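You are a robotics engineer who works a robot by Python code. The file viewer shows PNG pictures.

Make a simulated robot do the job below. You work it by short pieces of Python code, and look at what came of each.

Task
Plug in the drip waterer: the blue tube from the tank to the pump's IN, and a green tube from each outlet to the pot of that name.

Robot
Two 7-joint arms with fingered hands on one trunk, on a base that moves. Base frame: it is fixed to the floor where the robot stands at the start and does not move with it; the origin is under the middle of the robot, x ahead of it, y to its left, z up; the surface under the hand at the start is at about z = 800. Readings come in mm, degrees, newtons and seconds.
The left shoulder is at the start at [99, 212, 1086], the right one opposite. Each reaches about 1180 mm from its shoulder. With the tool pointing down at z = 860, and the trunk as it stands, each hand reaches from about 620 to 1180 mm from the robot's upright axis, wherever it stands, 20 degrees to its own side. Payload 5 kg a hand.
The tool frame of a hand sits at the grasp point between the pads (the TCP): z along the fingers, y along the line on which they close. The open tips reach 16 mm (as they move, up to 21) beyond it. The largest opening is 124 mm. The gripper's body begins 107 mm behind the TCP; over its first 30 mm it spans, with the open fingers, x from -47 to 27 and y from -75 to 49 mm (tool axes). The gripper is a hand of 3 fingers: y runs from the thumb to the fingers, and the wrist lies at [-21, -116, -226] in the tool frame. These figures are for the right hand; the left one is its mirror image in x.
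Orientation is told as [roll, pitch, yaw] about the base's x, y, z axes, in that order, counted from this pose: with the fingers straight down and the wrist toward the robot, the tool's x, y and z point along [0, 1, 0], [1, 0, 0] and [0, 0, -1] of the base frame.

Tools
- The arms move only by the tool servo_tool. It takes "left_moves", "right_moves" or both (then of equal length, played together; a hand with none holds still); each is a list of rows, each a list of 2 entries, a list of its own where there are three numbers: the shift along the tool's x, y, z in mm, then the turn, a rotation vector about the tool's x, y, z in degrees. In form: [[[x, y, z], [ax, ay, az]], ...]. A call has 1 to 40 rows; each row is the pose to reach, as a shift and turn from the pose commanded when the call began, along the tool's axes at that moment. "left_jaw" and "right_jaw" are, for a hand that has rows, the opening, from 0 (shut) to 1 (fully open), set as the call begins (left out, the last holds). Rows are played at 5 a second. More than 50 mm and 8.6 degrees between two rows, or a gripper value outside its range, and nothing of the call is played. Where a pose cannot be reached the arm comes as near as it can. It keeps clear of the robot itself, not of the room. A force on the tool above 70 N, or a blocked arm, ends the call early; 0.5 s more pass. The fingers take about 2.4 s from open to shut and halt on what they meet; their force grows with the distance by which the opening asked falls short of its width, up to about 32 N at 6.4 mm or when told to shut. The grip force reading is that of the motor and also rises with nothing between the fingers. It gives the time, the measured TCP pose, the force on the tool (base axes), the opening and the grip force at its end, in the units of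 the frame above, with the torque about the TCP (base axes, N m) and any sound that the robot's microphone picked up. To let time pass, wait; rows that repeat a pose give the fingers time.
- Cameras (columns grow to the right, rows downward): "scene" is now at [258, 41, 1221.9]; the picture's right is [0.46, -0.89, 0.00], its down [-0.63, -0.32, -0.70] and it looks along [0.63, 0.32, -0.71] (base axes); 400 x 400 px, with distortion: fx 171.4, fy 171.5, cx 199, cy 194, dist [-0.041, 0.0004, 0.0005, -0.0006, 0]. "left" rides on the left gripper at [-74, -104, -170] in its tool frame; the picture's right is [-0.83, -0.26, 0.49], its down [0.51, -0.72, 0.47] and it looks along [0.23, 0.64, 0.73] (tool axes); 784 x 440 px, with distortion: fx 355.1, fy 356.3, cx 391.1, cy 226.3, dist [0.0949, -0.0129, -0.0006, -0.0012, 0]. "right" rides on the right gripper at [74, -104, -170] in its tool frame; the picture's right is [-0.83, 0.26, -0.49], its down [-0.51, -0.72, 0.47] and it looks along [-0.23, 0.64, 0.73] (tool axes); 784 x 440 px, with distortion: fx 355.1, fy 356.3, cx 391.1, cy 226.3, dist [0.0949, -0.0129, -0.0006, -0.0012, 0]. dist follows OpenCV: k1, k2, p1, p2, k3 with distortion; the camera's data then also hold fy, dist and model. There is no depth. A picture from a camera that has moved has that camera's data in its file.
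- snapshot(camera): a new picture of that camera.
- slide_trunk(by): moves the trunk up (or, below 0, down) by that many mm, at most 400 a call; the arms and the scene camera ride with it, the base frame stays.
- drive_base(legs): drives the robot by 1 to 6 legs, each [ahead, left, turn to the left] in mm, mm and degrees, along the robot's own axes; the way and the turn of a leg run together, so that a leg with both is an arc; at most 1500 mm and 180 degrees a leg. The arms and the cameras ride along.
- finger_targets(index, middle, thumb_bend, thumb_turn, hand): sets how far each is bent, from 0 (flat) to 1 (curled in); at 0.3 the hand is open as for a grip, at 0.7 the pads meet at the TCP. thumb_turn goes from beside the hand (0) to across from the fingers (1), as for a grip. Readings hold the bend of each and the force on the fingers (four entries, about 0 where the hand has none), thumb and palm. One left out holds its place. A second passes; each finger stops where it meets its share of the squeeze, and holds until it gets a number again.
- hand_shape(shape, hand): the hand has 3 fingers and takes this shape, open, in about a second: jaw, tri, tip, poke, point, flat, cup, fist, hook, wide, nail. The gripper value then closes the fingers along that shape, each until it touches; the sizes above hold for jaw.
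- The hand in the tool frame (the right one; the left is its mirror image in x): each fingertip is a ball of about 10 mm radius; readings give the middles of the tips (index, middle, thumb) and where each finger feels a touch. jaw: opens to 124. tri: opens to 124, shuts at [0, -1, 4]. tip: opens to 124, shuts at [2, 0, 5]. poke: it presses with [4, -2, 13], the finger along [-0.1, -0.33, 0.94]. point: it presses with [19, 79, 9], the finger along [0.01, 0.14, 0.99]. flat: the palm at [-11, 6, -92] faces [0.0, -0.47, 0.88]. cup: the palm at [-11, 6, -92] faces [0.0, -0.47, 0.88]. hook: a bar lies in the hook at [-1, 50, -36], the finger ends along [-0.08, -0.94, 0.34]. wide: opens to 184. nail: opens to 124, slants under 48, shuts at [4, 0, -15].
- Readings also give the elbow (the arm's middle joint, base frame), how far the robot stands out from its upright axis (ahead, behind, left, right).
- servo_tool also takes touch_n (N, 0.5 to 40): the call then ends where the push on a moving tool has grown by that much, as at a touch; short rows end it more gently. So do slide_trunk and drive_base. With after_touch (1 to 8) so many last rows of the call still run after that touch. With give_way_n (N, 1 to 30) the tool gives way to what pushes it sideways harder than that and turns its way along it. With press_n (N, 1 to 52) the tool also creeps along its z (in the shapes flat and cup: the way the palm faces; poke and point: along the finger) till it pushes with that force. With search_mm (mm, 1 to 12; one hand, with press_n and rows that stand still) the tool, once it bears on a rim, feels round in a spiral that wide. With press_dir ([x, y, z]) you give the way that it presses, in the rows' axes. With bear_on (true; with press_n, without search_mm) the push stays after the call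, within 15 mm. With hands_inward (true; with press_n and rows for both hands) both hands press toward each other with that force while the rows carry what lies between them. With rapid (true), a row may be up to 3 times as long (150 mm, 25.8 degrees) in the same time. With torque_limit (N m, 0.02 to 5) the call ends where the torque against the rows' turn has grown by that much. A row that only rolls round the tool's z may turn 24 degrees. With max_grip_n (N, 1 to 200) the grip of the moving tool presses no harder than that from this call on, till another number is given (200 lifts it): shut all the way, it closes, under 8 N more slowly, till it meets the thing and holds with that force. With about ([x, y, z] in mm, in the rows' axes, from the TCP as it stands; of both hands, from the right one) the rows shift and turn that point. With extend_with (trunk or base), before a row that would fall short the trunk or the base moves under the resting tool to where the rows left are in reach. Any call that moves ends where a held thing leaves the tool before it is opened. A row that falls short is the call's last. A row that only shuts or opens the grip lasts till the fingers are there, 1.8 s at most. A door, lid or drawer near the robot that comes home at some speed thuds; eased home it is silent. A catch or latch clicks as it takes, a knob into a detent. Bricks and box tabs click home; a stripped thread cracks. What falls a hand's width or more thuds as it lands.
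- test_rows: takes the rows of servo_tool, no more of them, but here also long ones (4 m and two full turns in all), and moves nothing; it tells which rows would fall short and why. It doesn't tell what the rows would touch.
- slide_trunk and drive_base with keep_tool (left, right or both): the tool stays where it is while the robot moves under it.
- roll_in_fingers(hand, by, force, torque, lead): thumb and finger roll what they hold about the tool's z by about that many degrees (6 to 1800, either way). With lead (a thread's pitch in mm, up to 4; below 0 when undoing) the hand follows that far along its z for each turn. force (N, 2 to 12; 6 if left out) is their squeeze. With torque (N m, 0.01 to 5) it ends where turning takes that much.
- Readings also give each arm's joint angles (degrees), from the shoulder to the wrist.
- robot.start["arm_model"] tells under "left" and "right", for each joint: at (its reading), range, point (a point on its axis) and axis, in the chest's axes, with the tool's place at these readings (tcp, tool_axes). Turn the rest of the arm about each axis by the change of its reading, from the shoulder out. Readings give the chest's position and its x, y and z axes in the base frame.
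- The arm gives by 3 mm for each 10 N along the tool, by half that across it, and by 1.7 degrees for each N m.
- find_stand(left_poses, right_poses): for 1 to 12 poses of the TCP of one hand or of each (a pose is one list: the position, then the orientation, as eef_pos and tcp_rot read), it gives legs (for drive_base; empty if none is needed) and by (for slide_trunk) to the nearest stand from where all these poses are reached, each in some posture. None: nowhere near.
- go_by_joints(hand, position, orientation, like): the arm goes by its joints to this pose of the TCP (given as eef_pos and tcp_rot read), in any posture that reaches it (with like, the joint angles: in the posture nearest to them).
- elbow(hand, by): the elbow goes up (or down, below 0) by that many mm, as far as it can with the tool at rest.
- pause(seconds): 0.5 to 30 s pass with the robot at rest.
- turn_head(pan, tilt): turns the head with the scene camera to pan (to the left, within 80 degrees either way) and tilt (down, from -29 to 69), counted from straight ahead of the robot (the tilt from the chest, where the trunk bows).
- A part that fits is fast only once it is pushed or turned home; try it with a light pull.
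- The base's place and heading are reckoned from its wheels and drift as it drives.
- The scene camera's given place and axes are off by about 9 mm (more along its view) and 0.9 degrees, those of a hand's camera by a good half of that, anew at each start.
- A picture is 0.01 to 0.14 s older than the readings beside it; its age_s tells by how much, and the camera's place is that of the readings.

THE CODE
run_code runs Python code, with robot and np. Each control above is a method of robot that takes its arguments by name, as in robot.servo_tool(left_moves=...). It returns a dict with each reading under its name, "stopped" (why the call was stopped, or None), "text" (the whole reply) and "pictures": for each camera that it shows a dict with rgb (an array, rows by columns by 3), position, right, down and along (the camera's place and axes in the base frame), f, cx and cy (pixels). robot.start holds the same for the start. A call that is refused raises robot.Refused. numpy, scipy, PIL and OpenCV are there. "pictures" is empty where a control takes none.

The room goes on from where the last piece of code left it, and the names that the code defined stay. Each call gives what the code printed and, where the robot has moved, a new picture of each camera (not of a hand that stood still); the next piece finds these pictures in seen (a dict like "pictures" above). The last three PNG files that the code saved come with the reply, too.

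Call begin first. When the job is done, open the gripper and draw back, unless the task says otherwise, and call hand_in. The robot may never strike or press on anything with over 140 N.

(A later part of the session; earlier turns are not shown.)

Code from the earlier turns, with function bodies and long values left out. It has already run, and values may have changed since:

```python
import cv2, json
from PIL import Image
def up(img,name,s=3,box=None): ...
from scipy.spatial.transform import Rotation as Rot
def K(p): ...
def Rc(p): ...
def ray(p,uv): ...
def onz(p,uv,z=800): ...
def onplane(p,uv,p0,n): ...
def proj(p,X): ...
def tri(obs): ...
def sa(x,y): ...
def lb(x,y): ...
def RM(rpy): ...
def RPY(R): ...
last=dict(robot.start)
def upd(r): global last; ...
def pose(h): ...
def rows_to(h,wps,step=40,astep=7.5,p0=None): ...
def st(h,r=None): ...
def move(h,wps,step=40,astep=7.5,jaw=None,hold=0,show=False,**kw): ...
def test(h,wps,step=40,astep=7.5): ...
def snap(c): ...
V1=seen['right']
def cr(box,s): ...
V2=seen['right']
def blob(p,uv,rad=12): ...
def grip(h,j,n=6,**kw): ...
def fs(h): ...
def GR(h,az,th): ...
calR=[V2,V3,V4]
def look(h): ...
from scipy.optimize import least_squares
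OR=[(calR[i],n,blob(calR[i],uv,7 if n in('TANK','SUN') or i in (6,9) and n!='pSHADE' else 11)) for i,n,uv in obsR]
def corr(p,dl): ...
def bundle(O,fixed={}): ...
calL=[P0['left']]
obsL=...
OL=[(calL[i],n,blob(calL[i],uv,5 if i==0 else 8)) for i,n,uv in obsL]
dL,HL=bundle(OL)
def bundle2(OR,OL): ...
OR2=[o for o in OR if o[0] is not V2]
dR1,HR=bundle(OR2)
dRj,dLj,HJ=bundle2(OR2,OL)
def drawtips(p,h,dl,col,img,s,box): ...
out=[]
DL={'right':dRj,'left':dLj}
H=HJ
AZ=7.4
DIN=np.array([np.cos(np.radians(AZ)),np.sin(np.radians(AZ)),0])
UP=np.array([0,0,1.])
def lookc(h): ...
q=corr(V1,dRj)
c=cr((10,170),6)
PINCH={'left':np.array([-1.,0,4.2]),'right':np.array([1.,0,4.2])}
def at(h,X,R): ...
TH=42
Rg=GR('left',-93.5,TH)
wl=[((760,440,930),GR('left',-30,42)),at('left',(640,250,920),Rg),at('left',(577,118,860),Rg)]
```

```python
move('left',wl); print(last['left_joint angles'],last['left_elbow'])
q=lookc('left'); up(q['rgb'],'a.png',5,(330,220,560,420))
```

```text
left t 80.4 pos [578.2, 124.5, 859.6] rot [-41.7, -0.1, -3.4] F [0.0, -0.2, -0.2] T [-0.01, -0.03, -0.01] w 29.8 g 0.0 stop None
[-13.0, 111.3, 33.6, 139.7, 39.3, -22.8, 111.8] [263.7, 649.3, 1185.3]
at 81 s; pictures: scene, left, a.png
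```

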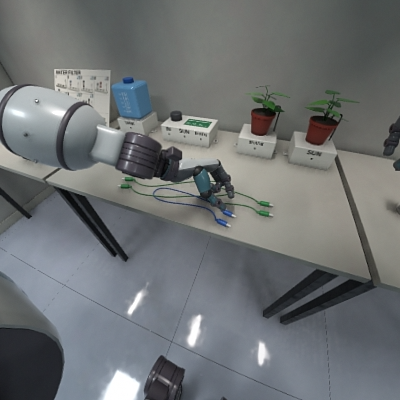

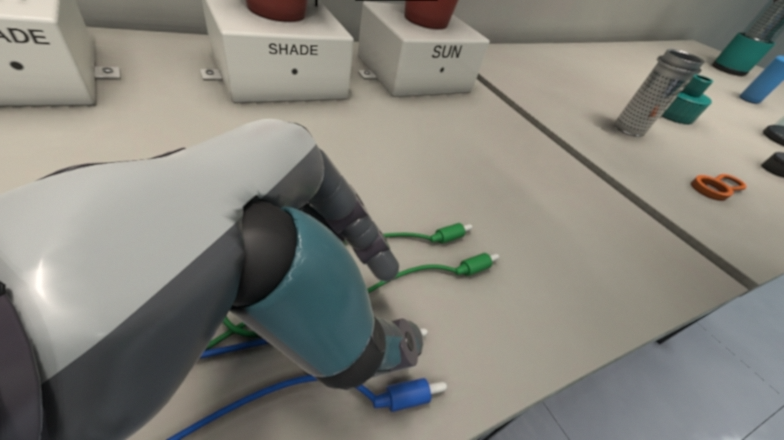

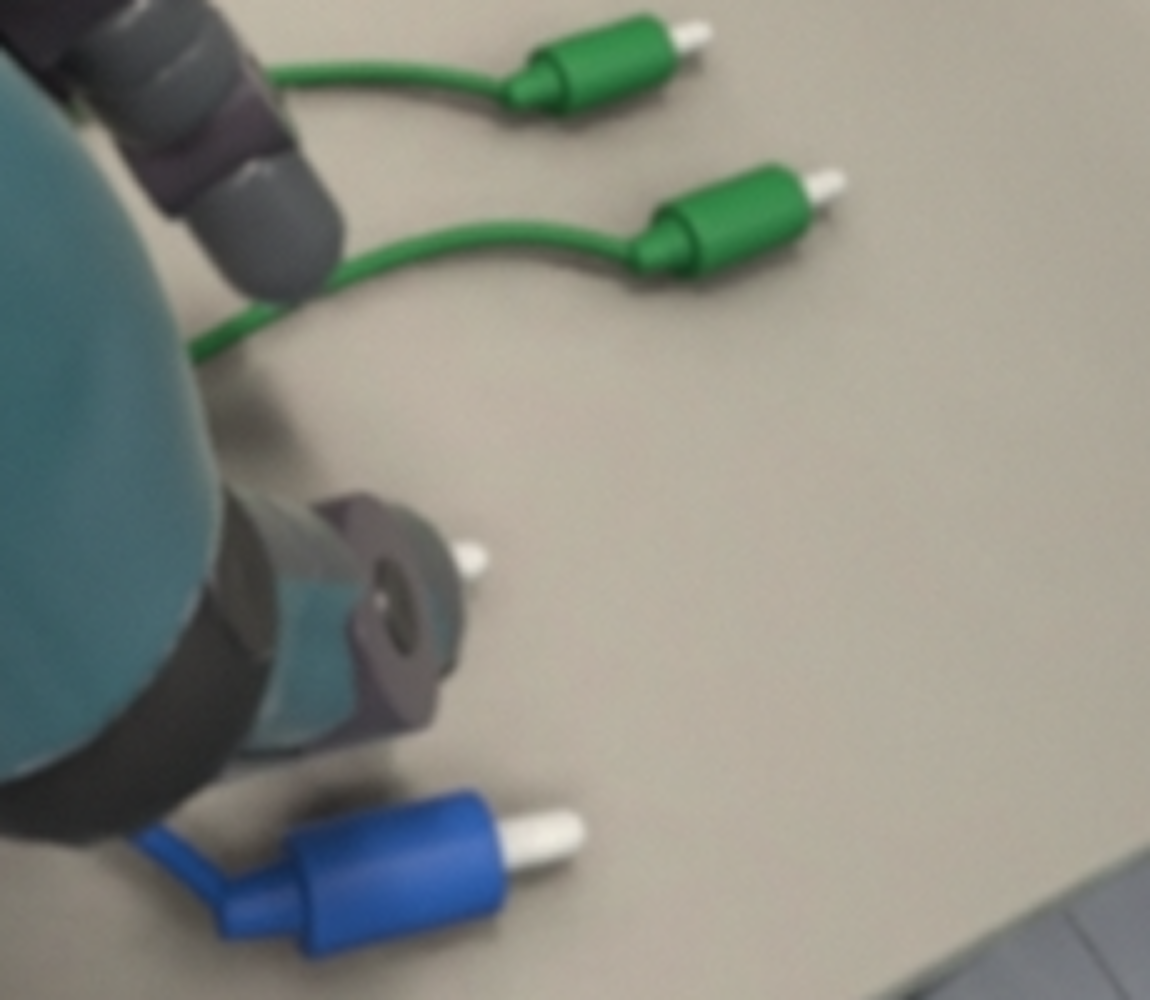

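```python
c=cr((330,220),5);c1=cr((10,170),6);q1=corr(V1,dRj)
print('b2 tip',onz(q,c(582,831),807),tri([(q,c(582,831)),(q1,c1(103,402))]),'rear',onz(q,c(225,915),807),tri([(q,c(225,915)),(q1,c1(595,130))]))
print('b1 tip',onz(q,c(486,557),807),tri([(q,c(486,557)),(q1,c1(466,635))]))
print('B2',onz(q,c(843,181),807),onz(q,c(638,256),807),'B1',onz(q,c(709,32),807),onz(q,c(510,94),807))
Rg=GR('left',-94,TH)
move('left',[at('left',(578.5,112,828),Rg)],jaw=0.19,hold=3); fs('left')
q=lookc('left'); up(q['rgb'],'a.png',6,(330,220,500,400))
```

```text
b2 tip [535.   88.2 807. ] (array([535.4,  86.6, 804.3]), [0.4, 0.4]) rear [537.9 138.1 807. ] (array([538.3, 137. , 804.2]), [0.5, 0.5])
b1 tip [574.5  85.6 807. ] (array([574.9,  84.2, 805. ]), [0.6, 0.6])
B2 [630.1 -13.5 807. ] [621.5  35.4 807. ] B1 [670.5  -5.8 807. ] [661.5  43.2 807. ]
left t 82.9 pos [578.3, 114.1, 831.0] rot [-41.9, 0.2, -3.9] F [0.6, -0.5, -0.1] T [0.02, 0.02, 0.05] w 22.7 g 0.0 stop None
tip 22.7 [0.62, 0.93, 0.63, 1.0] [[-2.5, 20.6, 5.0], [12.6, -4.6, -57.2], [-0.4, -22.7, 3.7]] [0.0, 0.1, 0.0, 0.0, 0.0, 0.1] 0.0
at 83 s; pictures: scene, left, a.png
```

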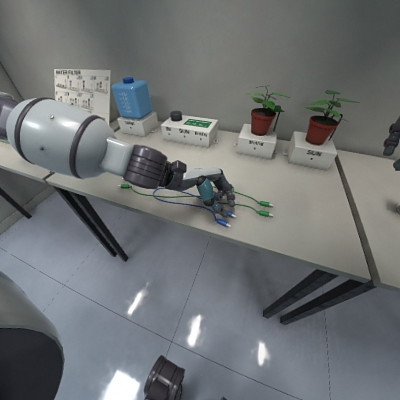

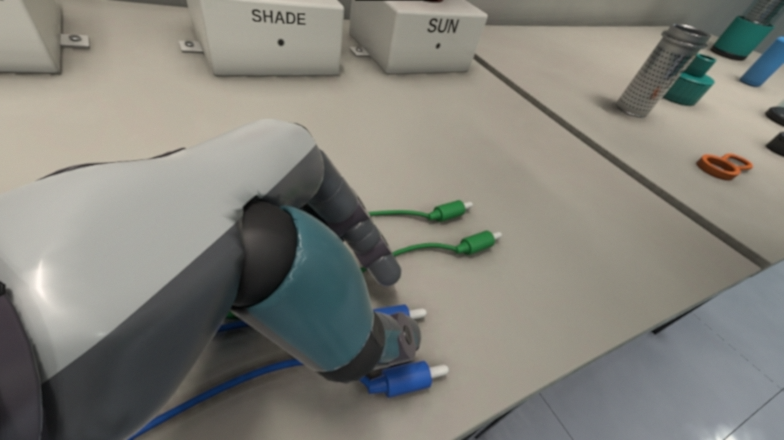

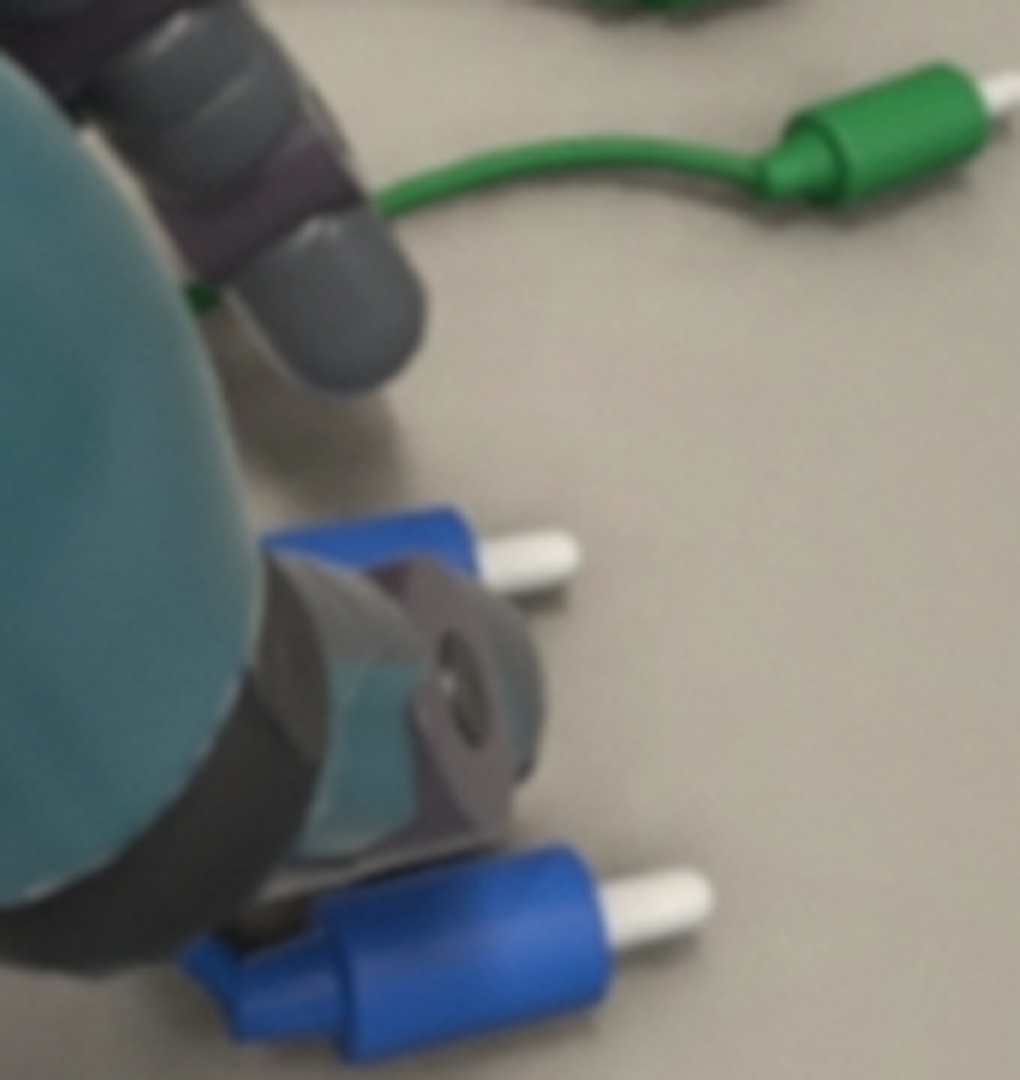

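```python
r=move('left',[at('left',(578,114,815),Rg),at('left',(578,114,804),Rg)],step=3,touch_n=2.5,show=True)
q=lookc('left'); up(q['rgb'],'a.png',6,(330,220,500,400)); P,R=pose('left'); print(P+R@PINCH['left'])
```

```text
clock: 85.4
left_eef_pos: [579.1, 119.7, 816.4]
left_tcp_rot: [-41.9, 0.2, -4.0]
left_ft_force: [0.7, -0.4, 0.6]
left_wrist_torque: [0.0, 0.04, 0.01]
left_width: 23.3
left_gripper_force: 0.0
left_shape: tip
left_bend: [0.62, 0.93, 0.62, 1.0]
left_finger forces: [0.0, 0.1, 0.0, 0.0, 0.8, 0.1]
left_fingertips: [[-2.5, 20.6, 5.0], [12.6, -4.6, -57.2], [-0.9, -22.0, 3.1]]
left_touch: [-, -, [7.4, -25.5, 14.5]]
left_joint angles: [-24.1, 111.3, 38.8, 138.0, 30.1, -22.7, 116.2]
left_elbow: [283.8, 649.9, 1152.2]
right_eef_pos: [719.5, -200.9, 1021.4]
right_tcp_rot: [-0.2, -0.3, 9.9]
right_ft_force: [-0.2, 0.8, 0.1]
right_wrist_torque: [0.02, -0.01, 0.01]
right_width: 30.8
right_gripper_force: 0.1
right_shape: tip
right_bend: [0.59, 0.93, 0.61, 1.0]
right_finger forces: [0.1, 0.1, 0.0, 0.0, 0.0, 0.1]
right_fingertips: [[1.7, 25.3, 4.9], [-13.2, -4.1, -55.9], [-0.5, -26.4, 4.1]]
right_joint angles: [151.5, 58.6, -98.2, 118.2, 78.4, -71.8, 52.9]
right_elbow: [355.2, -603.2, 1194.1]
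left joints allow a turn about the tool's z of: [360.0, -160.0]
trunk travel left (down, up): [-268.0, 295.0]
robot x, y, heading: [-2.3, -2.2, 0.1]
stands out: [775.0, 298.0, 739.0, 684.0]
chest position: [83.7, 0.6, 1090.7]
chest axes: [[0.804, 0.0, -0.5946], [0.0, 1.0, 0.0], [0.5946, -0.0001, 0.804]]
head pan, tilt: [27.1, 45.2]
stopped in row 8 (left hand): the force on the tool changed by as much as was asked; the commanded pose now lies on the row's line, as far along as the tool got
[576.5 115.4 813.7]
at 86 s; pictures: scene, left, a.png
```

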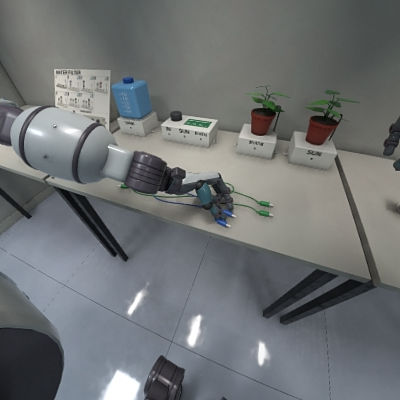

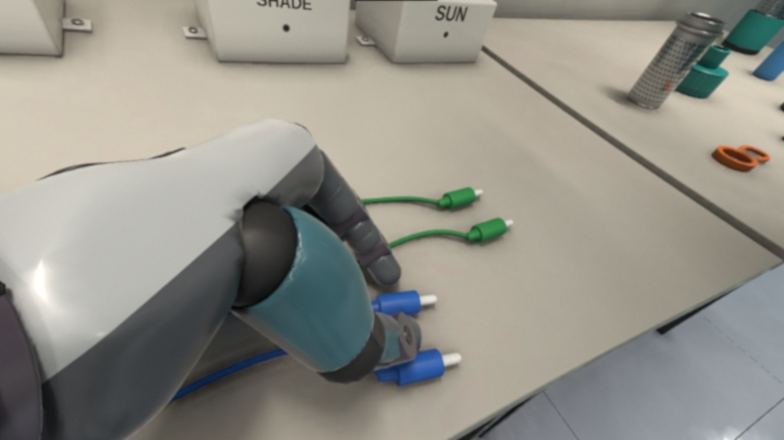

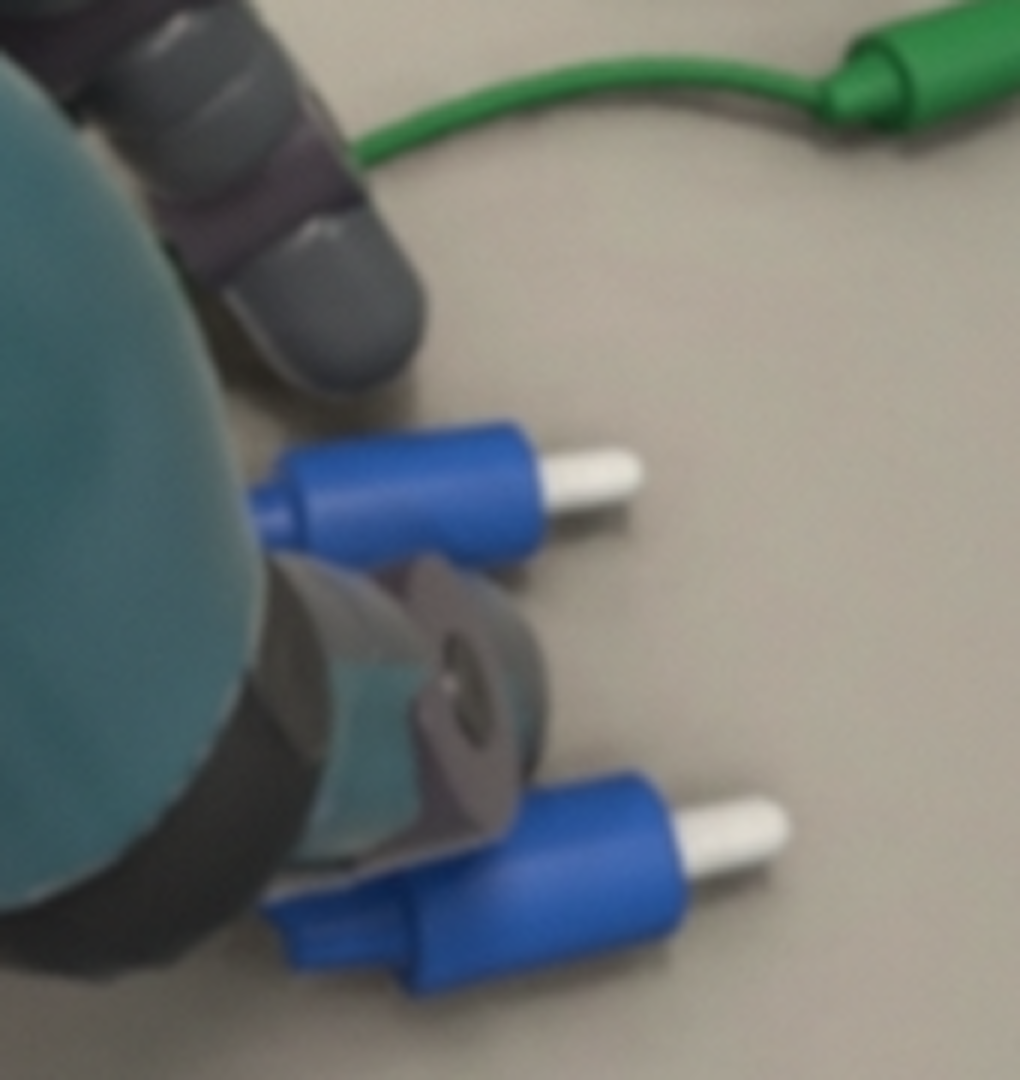

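```python
def axrot(a,deg): return Rot.from_rotvec(np.array(a,float)/np.linalg.norm(a)*np.radians(deg)).as_matrix()
def dirv(az): return np.array([np.cos(np.radians(az)),np.sin(np.radians(az)),0])
P,R=pose('left'); th_pt=P+R@np.array([7.4,-25.5,14.5]); print(th_pt)
Q=axrot(dirv(-94),-4); print((Q@R)[:,1])
move('left',[(th_pt+Q@(P-th_pt)+[0,-1,0.3],Q@R)],hold=1,touch_n=3); fs('left'); print(last.get('left_touch'))
r=grip('left',0.0,8); print(r['text'].split('right_eef')[0])
q=lookc('left'); up(q['rgb'],'a.png',6,(330,220,500,400)); P,R=pose('left'); print(P+R@PINCH['left'])
```

```text
[551.  116.5 800.6]
[ 1.  -0.1 -0.1]
left t 87.1 pos [579.0, 118.7, 815.8] rot [-42.4, 2.9, -3.9] F [-0.2, 0.5, 0.9] T [-0.01, -0.02, 0.04] w 22.5 g 0.0 stop stopped in row 2 (left hand): the force on the tool changed by as much as was asked; the commanded pose now lies on the row's line, as far along as the tool got
tip 22.5 [0.62, 0.93, 0.63, 1.0] [[-2.5, 20.6, 5.0], [12.6, -4.6, -57.2], [-0.3, -21.6, 3.3]] [1.4, 0.1, 0.0, 0.0, 0.0, 0.0] 0.0
[[4.9, 21.4, 15.7], None, None]
clock: 89.6
left_eef_pos: [578.9, 118.7, 816.0]
left_tcp_rot: [-42.2, 2.9, -3.7]
left_ft_force: [0.1, -0.4, 2.0]
left_mean force: [-0.25, 0.01, 1.48]
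left_wrist_torque: [0.01, 0.0, 0.02]
left_width: 6.9
left_gripper_force: 32.1
left_shape: tip
left_bend: [0.68, 1.0, 0.68, 1.0]
left_finger forces: [24.1, 0.1, 0.0, 0.0, 26.2, 0.0]
left_fingertips: [[-4.2, 13.0, 5.2], [12.1, -2.8, -71.2], [0.9, -10.8, 3.6]]
left_touch: [[-1.0, 7.8, 6.6], -, [1.7, -5.0, 4.8]]
left_joint angles: [-21.6, 113.1, 36.5, 137.1, 34.9, -21.3, 115.1]
left_elbow: [291.2, 644.2, 1165.6]

[578.5 115.2 813.6]
at 90 s; pictures: scene, left, a.png
```

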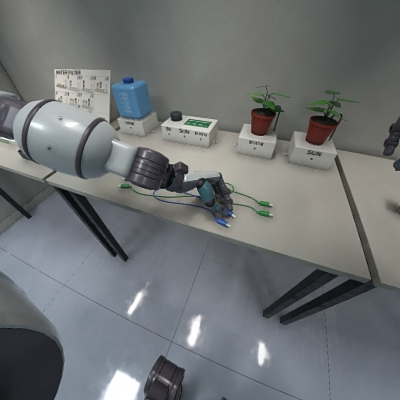

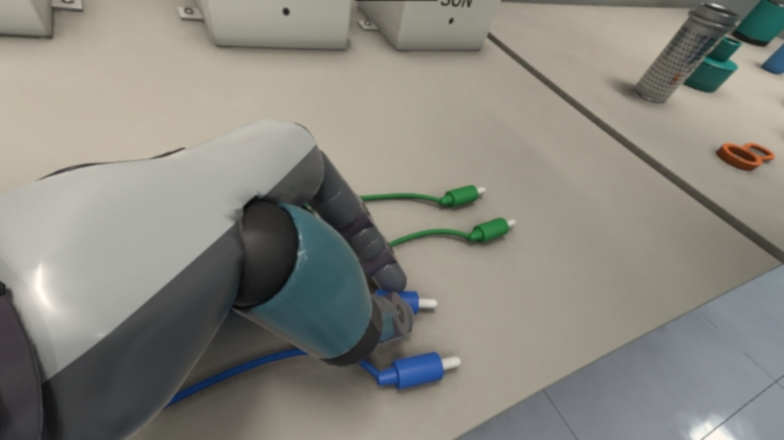

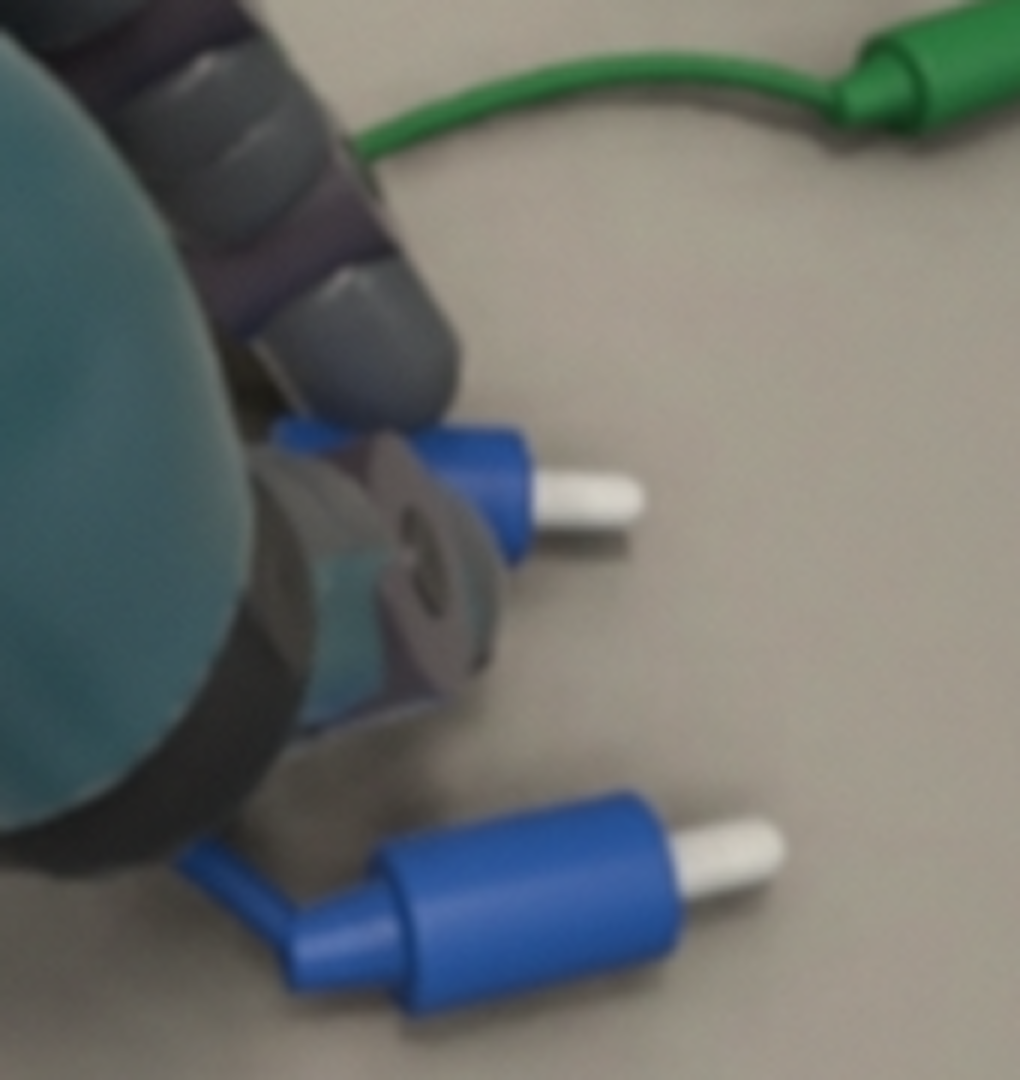

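```python
P,R=pose('left')
move('left',[(P+[0,0,20],R)],step=7)
move('left',[(P+[10,10,60],R)],step=15,hold=3); fs('left'); print(last.get('left_touch'))
q=lookc('left'); up(q['rgb'],'a.png',8,(350,250,470,360))
Rr=RM((0,-10,75))
test('right',[((680,-60,930),RM((0,-10,60))),((640,0,860),RM((0,-20,75)))])
```

```text
left t 91.3 pos [578.9, 117.5, 835.0] rot [-42.4, 2.9, -3.8] F [-0.4, -0.7, 0.2] T [0.02, -0.02, 0.0] w 6.8 g 32.5 stop None
left t 92.6 pos [589.3, 130.2, 876.1] rot [-42.3, 3.0, -3.9] F [-0.7, 0.2, -0.8] T [-0.01, 0.01, 0.0] w 6.8 g 32.1 stop None
tip 6.8 [0.68, 1.0, 0.68, 1.0] [[-3.5, 11.9, 4.9], [12.1, -2.8, -71.2], [-1.3, -11.6, 3.7]] [24.6, 0.1, 0.1, 0.0, 24.3, 0.1] 32.1
[[-1.7, 7.8, 6.7], None, [1.0, -5.8, 6.9]]
every row is in reach
right fingertips at the last pose, as now bent (base frame): [[644.0, 25.0, 865.0], [646.0, -25.0, 912.0], [634.0, -22.0, 848.0]]
at 93 s; pictures: scene, left, a.png
```

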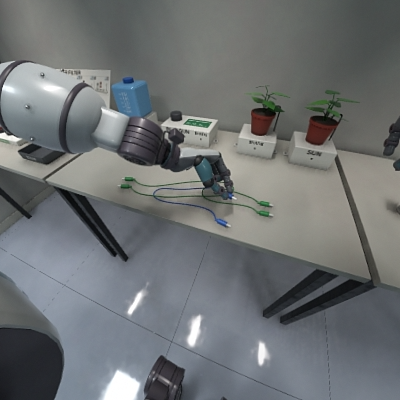

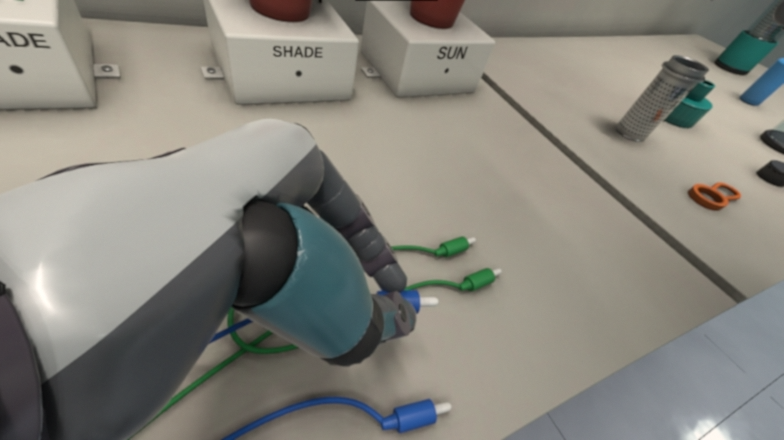

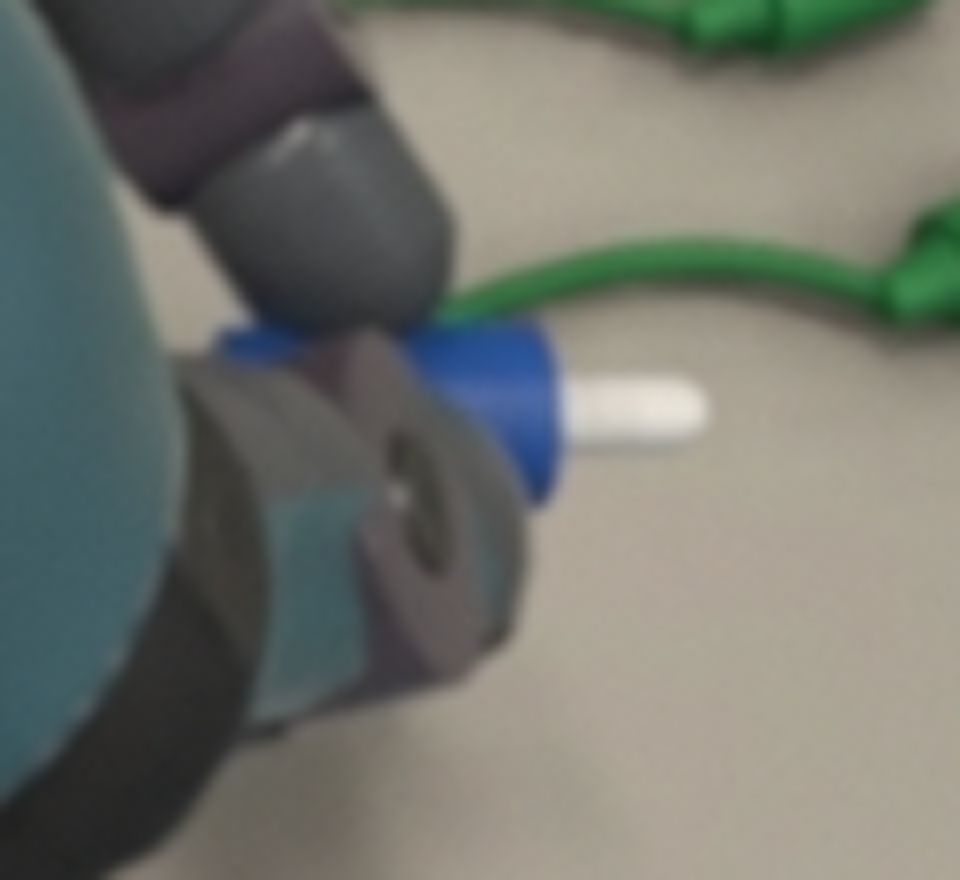

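```python
CAM={}
for h,p in (('left',look('left')),('right',look('right'))):
    P,R=p['tcp'];q=corr(p,DL[h]);CAM[h]=(R.T@(q['position']-P),R.T@Rc(q),q)
def viewpose(h,X,R,uv,dist):
    t,Rm,q=CAM[h];o,d=ray(q,uv);dc=Rc(q).T@d
    cam=np.array(X,float)-dist*(R@Rm@dc); return cam-R@t,R,cam
Xp=np.array([586,108,870.])
for rpy in [(0,-25,90),(0,-25,105),(10,-30,100),(-15,-25,100)]:
    Pv,Rv,cam=viewpose('right',Xp,RM(rpy),(230,200),240);print(rpy,Pv,cam)
    test('right',[((720,-80,950),RM((0,-10,70))),(Pv,Rv)])
```

```text
(0, -25, 90) [696.8  78.3 890.1] [623.8 -90.7 999.2]
every row is in reach
right fingertips at the last pose, as now bent (base frame): [[695.0, 103.0, 897.0], [710.0, 51.0, 940.0], [697.0, 57.0, 876.0]]
(0, -25, 105) [700.7 108.  890.1] [674.  -74.1 999.2]
every row is in reach
right fingertips at the last pose, as now bent (base frame): [[692.0, 132.0, 897.0], [720.0, 85.0, 940.0], [706.0, 87.0, 876.0]]
(10, -30, 100) [702.5 106.7 870.3] [692.6 -80.8 973. ]
every row is in reach
right fingertips at the last pose, as now bent (base frame): [[695.0, 130.0, 880.0], [730.0, 81.0, 915.0], [705.0, 87.0, 855.0]]
(-15, -25, 100) [690.8  84.4 915.1] [ 605.5  -91.6 1001.8]
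every row is in reach
right fingertips at the last pose, as now bent (base frame): [[686.0, 109.0, 922.0], [693.0, 57.0, 966.0], [695.0, 63.0, 901.0]]
at 94 s; pictures: scene
```

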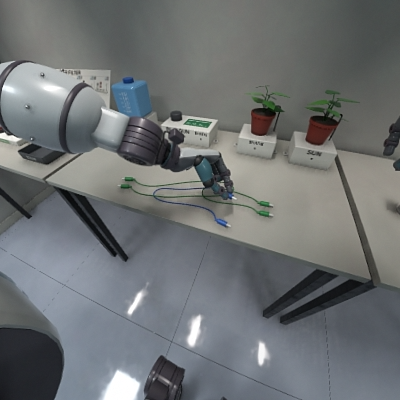

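```python
Pv,Rv,cam=viewpose('right',Xp,RM((10,-28,110)),(220,200),240)
move('right',[((730,-60,950),RM((0,-10,70))),(Pv,Rv)])
qr=lookc('right');ql=lookc('left')
uv=proj(qr,Xp);print(uv)
up(qr['rgb'],'a.png',7,(int(uv[0])-70,int(uv[1])-70,int(uv[0])+70,int(uv[1])+60)); print((int(uv[0])-70,int(uv[1])-70))
```

```text
right t 98.5 pos [705.3, 132.2, 873.5] rot [9.6, -27.8, 110.2] F [0.1, 0.8, 0.3] T [0.0, 0.01, 0.0] w 30.8 g 0.0 stop None
[218.3 194.6]
(148, 124)
at 100 s; pictures: scene, right, a.png
```

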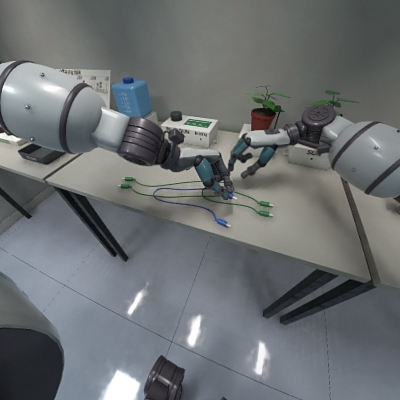

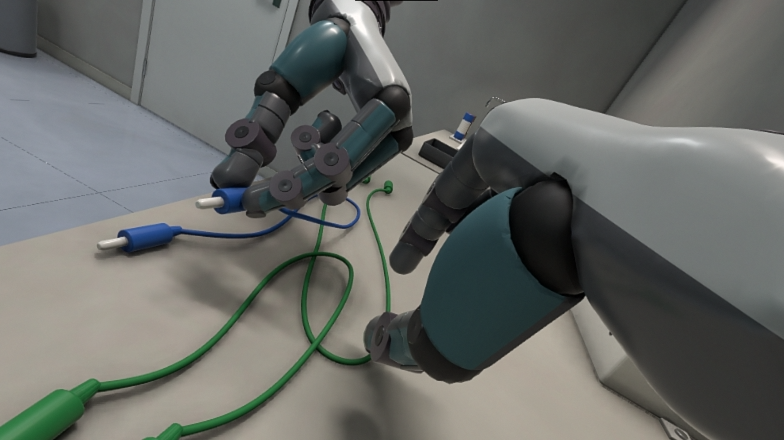

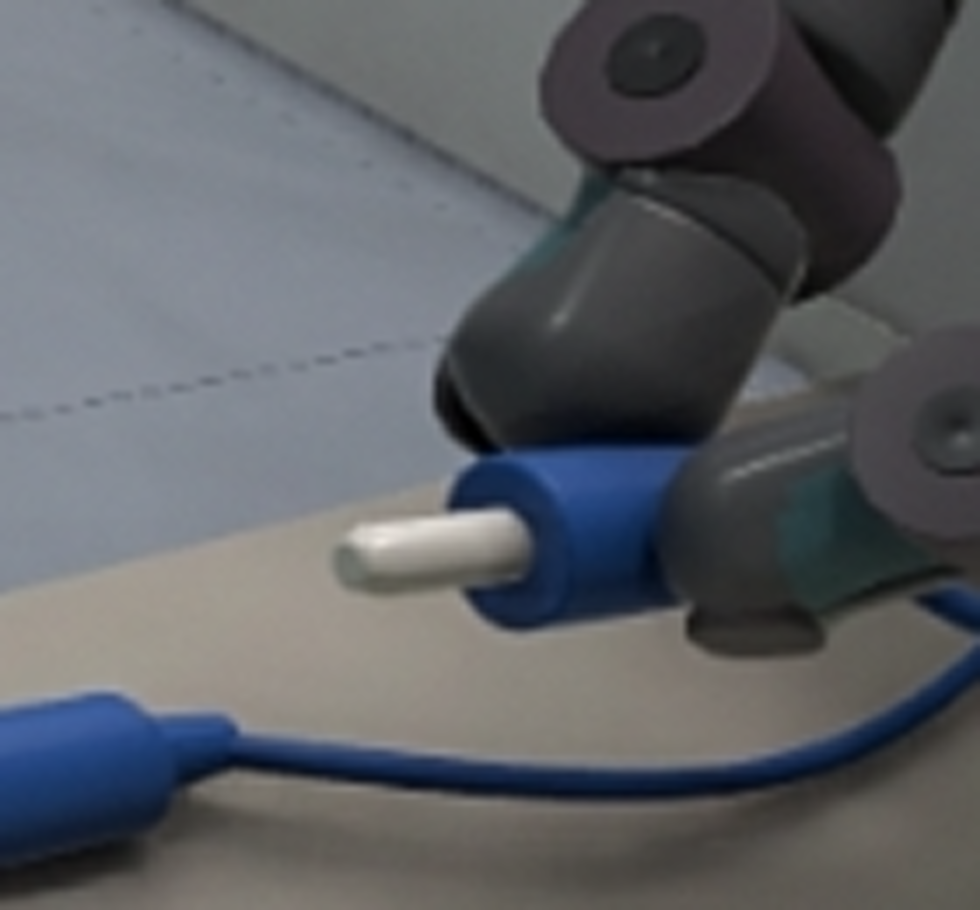

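```python
LS,LB=14.2,26.0
def fitplug(pts,lines,T0,d0,extra=None):
    # pts: (cam,uv,s) point at s mm behind the tip ; lines: (cam,uv) somewhere on the axis
    d0=np.array(d0,float);d0/=np.linalg.norm(d0);e1=np.cross(d0,[0.1,0.2,1]);e1/=np.linalg.norm(e1);e2=np.cross(d0,e1)
    def un(x):
        d=d0+e1*x[3]/30+e2*x[4]/30; return x[:3],d/np.linalg.norm(d)
    def f(x):
        T,d=un(x);r=[]
        for q,uv,s in pts: r+=list(proj(q,T-s*d)-np.array(uv)-off[id(q)](x))
        for q,uv in lines:
            a,b=proj(q,T),proj(q,T-30*d);n=np.array([-(b-a)[1],(b-a)[0]])/np.linalg.norm(b-a);r.append(n@(np.array(uv)+off[id(q)](x)-a))
        r+=list(x[5:7]*0.15)
        if extra: r+=list(extra(T,d))
        return np.array(r)
    cams=[];[cams.append(id(p[0])) for p in pts+lines if id(p[0]) not in cams]
    off={cams[0]:lambda x:np.zeros(2)}
    for k in cams[1:]: off[k]=lambda x:x[5:7]
    s=least_squares(f,np.concatenate([T0,np.zeros(4)]));print('res',s.fun.round(2).tolist(),'off',s.x[5:7]);return un(s.x)
def drawplug(q,T,d,box,s,extra=[]):
    img=cv2.resize(q['rgb'][box[1]:box[3],box[0]:box[2]],None,fx=s,fy=s,interpolation=cv2.INTER_CUBIC)
    e1=np.cross(d,[0.1,0.2,1]);e1/=np.linalg.norm(e1);e2=np.cross(d,e1);a=np.linspace(0,2*np.pi,40)
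    for ss,r in [(0,1.8),(2,2.75),(LS,2.75),(LS,7),(LS+LB,7),(LS+LB+10,2.8)]:
        uv=proj(q,T-ss*d+r*(np.outer(np.cos(a),e1)+np.outer(np.sin(a),e2)))
        cv2.polylines(img,[((uv-box[:2]+.5)*s).astype(np.int32)],True,(255,255,0),1)
    for X in extra:
        uv=(proj(q,X)-box[:2]+.5)*s;cv2.drawMarker(img,(int(uv[0]),int(uv[1])),(255,0,0),cv2.MARKER_CROSS,14,1)
    return img
def side(ims,name='a.png'):
    h=max(i.shape[0] for i in ims);Image.fromarray(np.hstack([np.pad(i,((0,h-i.shape[0]),(0,0),(0,0))) for i in ims])).save(name)
def azel(d): return round(np.degrees(np.arctan2(d[1],d[0])),1),round(np.degrees(np.arcsin(d[2])),1)
cl=cr((350,250),8);c_=cr((148,124),7)
T,d=fitplug([(ql,cl(700,411),0),(qr,c_(349,568),0),(qr,c_(510,545),LS)],[(ql,cl(570,410)),(ql,cl(520,412)),(ql,cl(240,418))],Xp,dirv(-100))
P,R=ql['tcp'];print(T,azel(d),'tool',R.T@(T-P),(R.T@d).round(3).tolist(),'axis at 29',R.T@(T-29*d-P))
side([drawplug(ql,T,d,(360,260,450,340),8),drawplug(qr,T,d,(185,160,275,240),8)])
```

```text
res [-0.11, -0.3, -0.53, 0.04, 0.51, -0.07, 0.17, 0.05, 0.05, -0.12, -0.18] off [-0.8 -1.2]
[586.   94.3 866.3] (np.float64(-98.4), np.float64(-4.1)) tool [-19.9  -0.3  31.5] [-0.685, -0.074, 0.725] axis at 29 [-0.1  1.9 10.5]
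at 100 s; pictures: a.png
```

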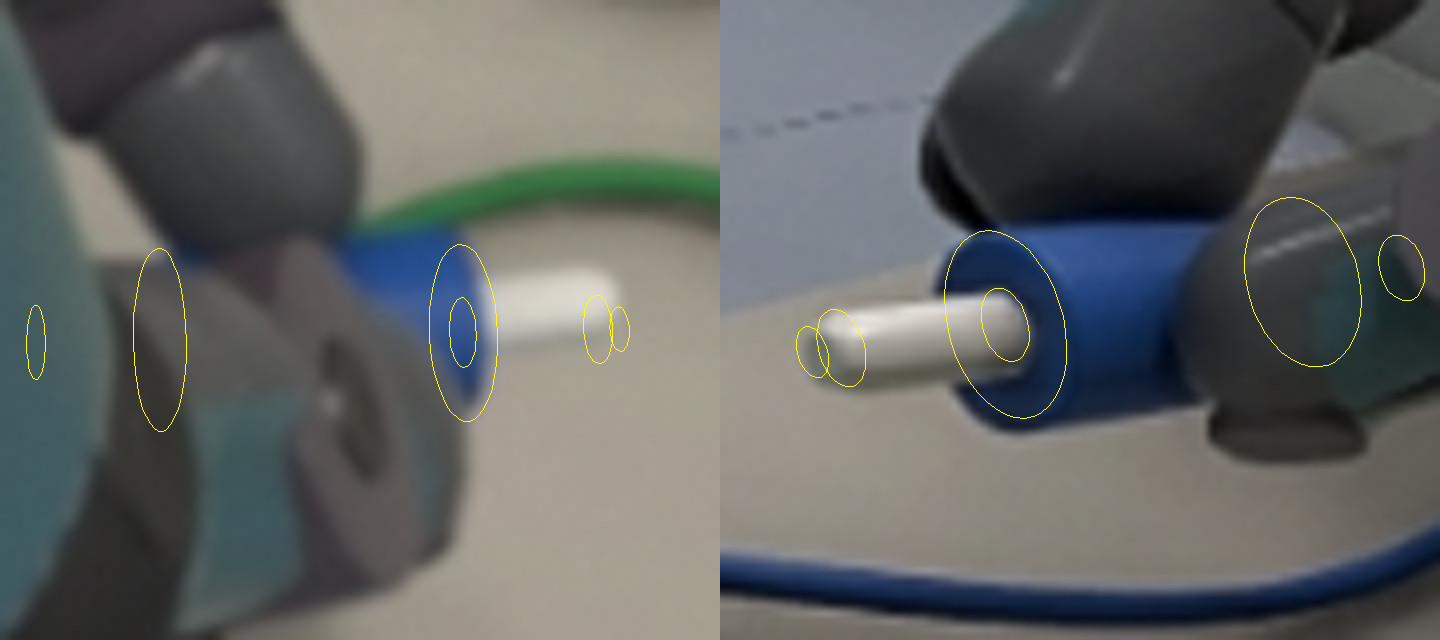

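```python
fr=[q,ql]
for i in range(2):
    robot.pause(seconds=3); fr.append(lookc('left')); fs('left'); print(last.get('left_touch'))
qr=lookc('right')
ims=[cv2.resize(f['rgb'][270:330,370:450],None,fx=8,fy=8,interpolation=cv2.INTER_CUBIC) for f in fr]
Image.fromarray(np.vstack([np.hstack(ims[:2]),np.hstack(ims[2:])])).save('a.png')
up(qr['rgb'],'b.png',10,(185,160,275,240))
```

```text
tip 6.8 [0.68, 1.0, 0.69, 1.0] [[-2.9, 12.6, 4.4], [12.1, -2.8, -71.2], [-3.3, -11.3, 3.2]] [24.9, 0.1, 0.0, 0.0, 25.3, 0.0] 32.0
[[-2.0, 7.1, 7.0], None, [-0.8, -4.9, 6.7]]
tip 6.7 [0.68, 1.0, 0.69, 1.0] [[-3.2, 12.6, 4.4], [12.1, -2.8, -71.2], [-0.5, -10.1, 2.1]] [24.3, 0.0, 0.0, 0.0, 25.2, 0.0] 32.0
[[0.1, 7.1, 7.1], None, [2.4, -4.8, 5.8]]
at 107 s; pictures: scene, a.png, b.png
```

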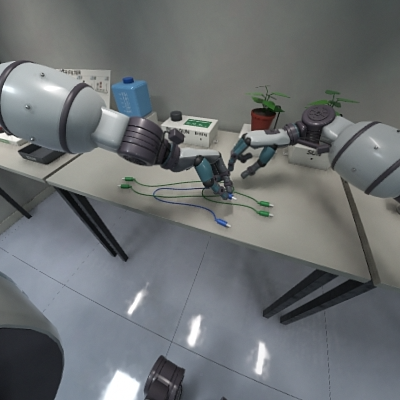

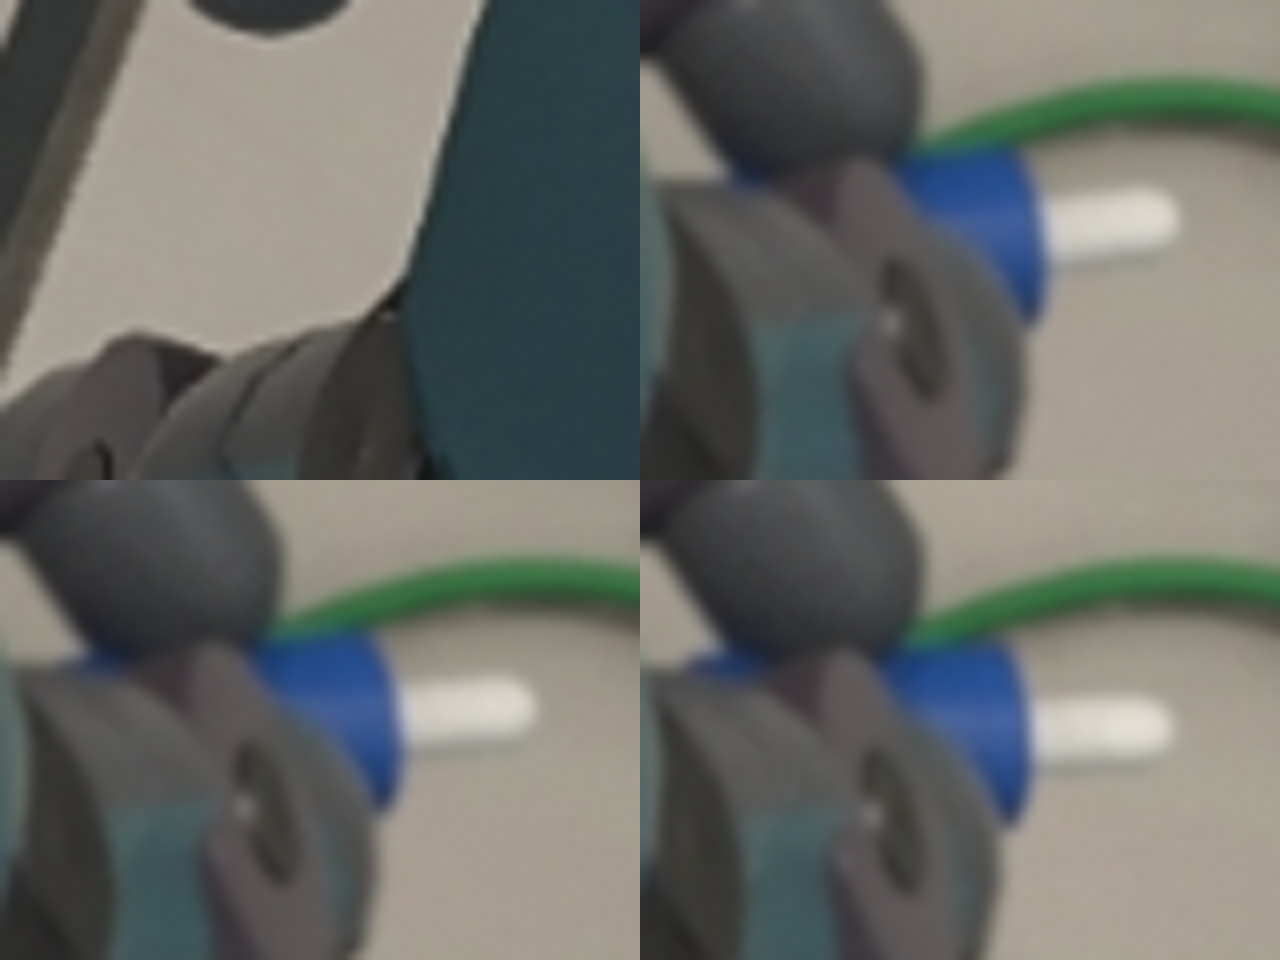

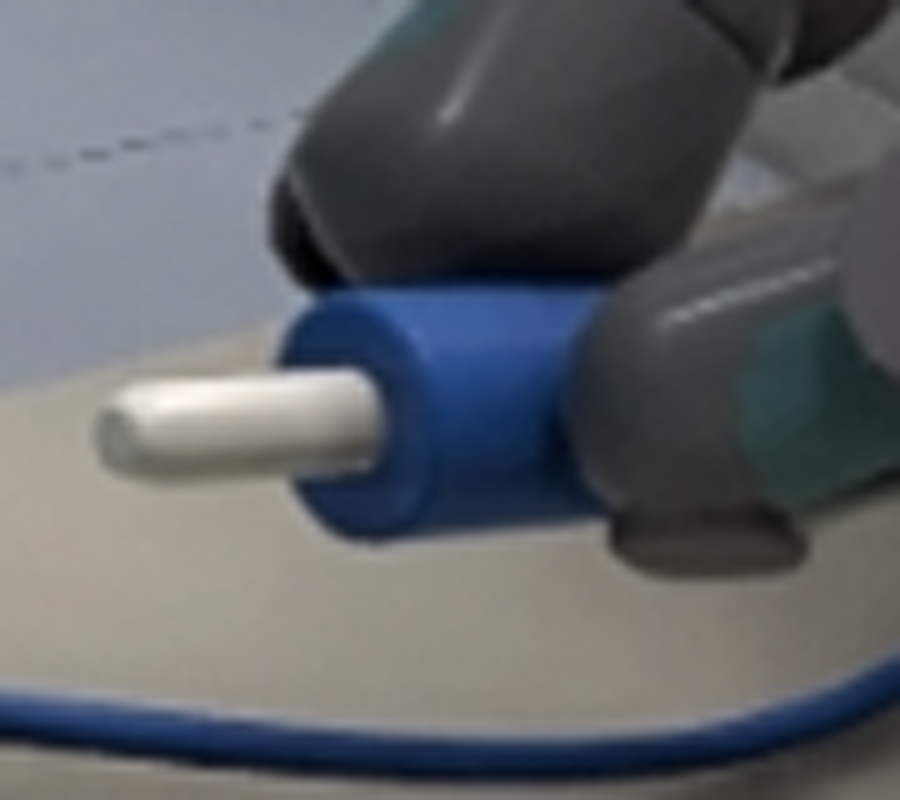

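```python
cl=cr((370,270),8);c_=cr((185,160),10);ql=fr[-1]
T,d=fitplug([(ql,cl(528,245),0),(qr,c_(118,440),0),(qr,c_(352,418),LS)],[(ql,cl(400,250)),(ql,cl(460,248))],Xp,dirv(-100))
P,R=ql['tcp'];Tt=R.T@(T-P);dt=R.T@d;print(azel(d),Tt,dt.round(3).tolist(),Tt-29*dt)
Tt=np.array([-20.,0.3,31.3]);dt=np.array([-0.69,-0.06,0.72]);dt/=np.linalg.norm(dt)
def alignR(h,dt,dw,roll=0):
    # tool orientation that puts plug axis dt on dw, pinch line level (plus a roll about the axis)
    dw=np.array(dw,float);dw/=np.linalg.norm(dw)
    a=np.array([0,1.,0]);a=a-dt*(a@dt);a/=np.linalg.norm(a)
    s=np.cross(UP,dw);s/=np.linalg.norm(s);s=s if h=='left' else -s
    Rm=np.array([dw,s,np.cross(dw,s)]).T@np.array([dt,a,np.cross(dt,a)])
    return axrot(dw,roll)@Rm
def tipat(X,R): return (np.array(X,float)-R@Tt,R)
move('right',[((740,0,930),RM((0,-10,80))),((720,-200,1020),RM((0,0,10)))])
Ri=alignR('left',dt,DIN);print(RPY(Ri))
wl=[tipat((650,250,890),alignR('left',dt,dirv(-60))),tipat((730,480,880),alignR('left',dt,dirv(-5))),tipat(H['TANK']-60*DIN+15*UP,Ri)]
test('left',wl+[tipat(H['TANK']+14*DIN,Ri)])
```

```text
res [0.03, -0.07, -0.07, 0.02, 0.11, -0.01, 0.11, -0.02, 0.26, 0.06] off [1.8 0.4]
(np.float64(-98.5), np.float64(-0.8)) [-19.3   0.3  31. ] [-0.725, -0.079, 0.684] [ 1.7  2.6 11.2]
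right t 110.9 pos [719.6, -199.1, 1020.6] rot [0.5, 0.1, 9.8] F [0.1, 0.3, -0.4] T [0.04, -0.01, 0.0] w 30.8 g 0.0 stop None
[-46.2   0.  100.8]
every row is in reach
left fingertips at the last pose, as now bent (base frame): [[824.0, 750.0, 848.0], [763.0, 723.0, 889.0], [826.0, 726.0, 847.0]]
at 111 s; pictures: scene, right
```

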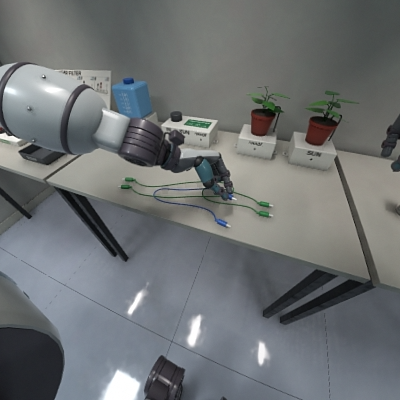

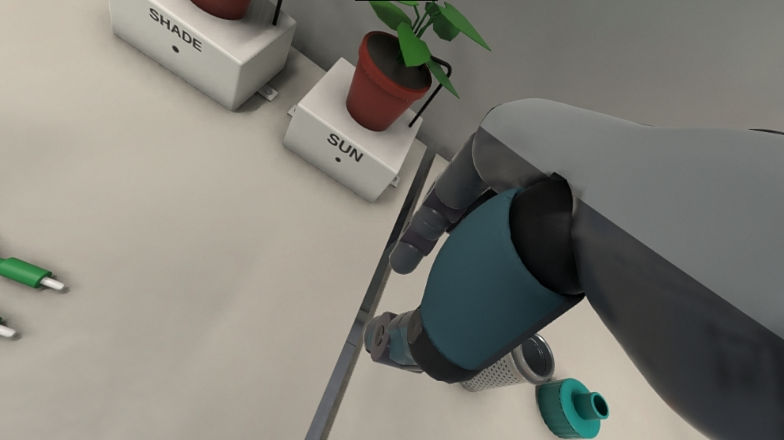

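```python
Tt=np.array([-19.7,0.3,31.2]);dt=np.array([-0.71,-0.06,0.70]);dt/=np.linalg.norm(dt);Ri=alignR('left',dt,DIN)
move('left',wl[:2],step=20,astep=5); fs('left')
up(snap('scene')['rgb'],'a.png',5,(90,110,300,250))
```

```text
left t 113.2 pos [616.0, 223.0, 888.9] rot [-44.3, 0.6, 19.4] F [0.4, -0.5, 0.1] T [0.01, -0.01, 0.01] w 0.0 g 16.3 stop stopped in row 7 (left hand): the held thing left the tool; the commanded pose is now the measured one
tip 0.0 [0.66, 0.93, 0.7, 1.0] [[-2.7, 10.2, 5.9], [13.6, -3.6, -57.7], [-0.2, -6.9, 3.5]] [0.0, 0.0, 0.0, 0.0, 0.0, 0.1] 16.3
at 113 s; pictures: scene, left, a.png
```

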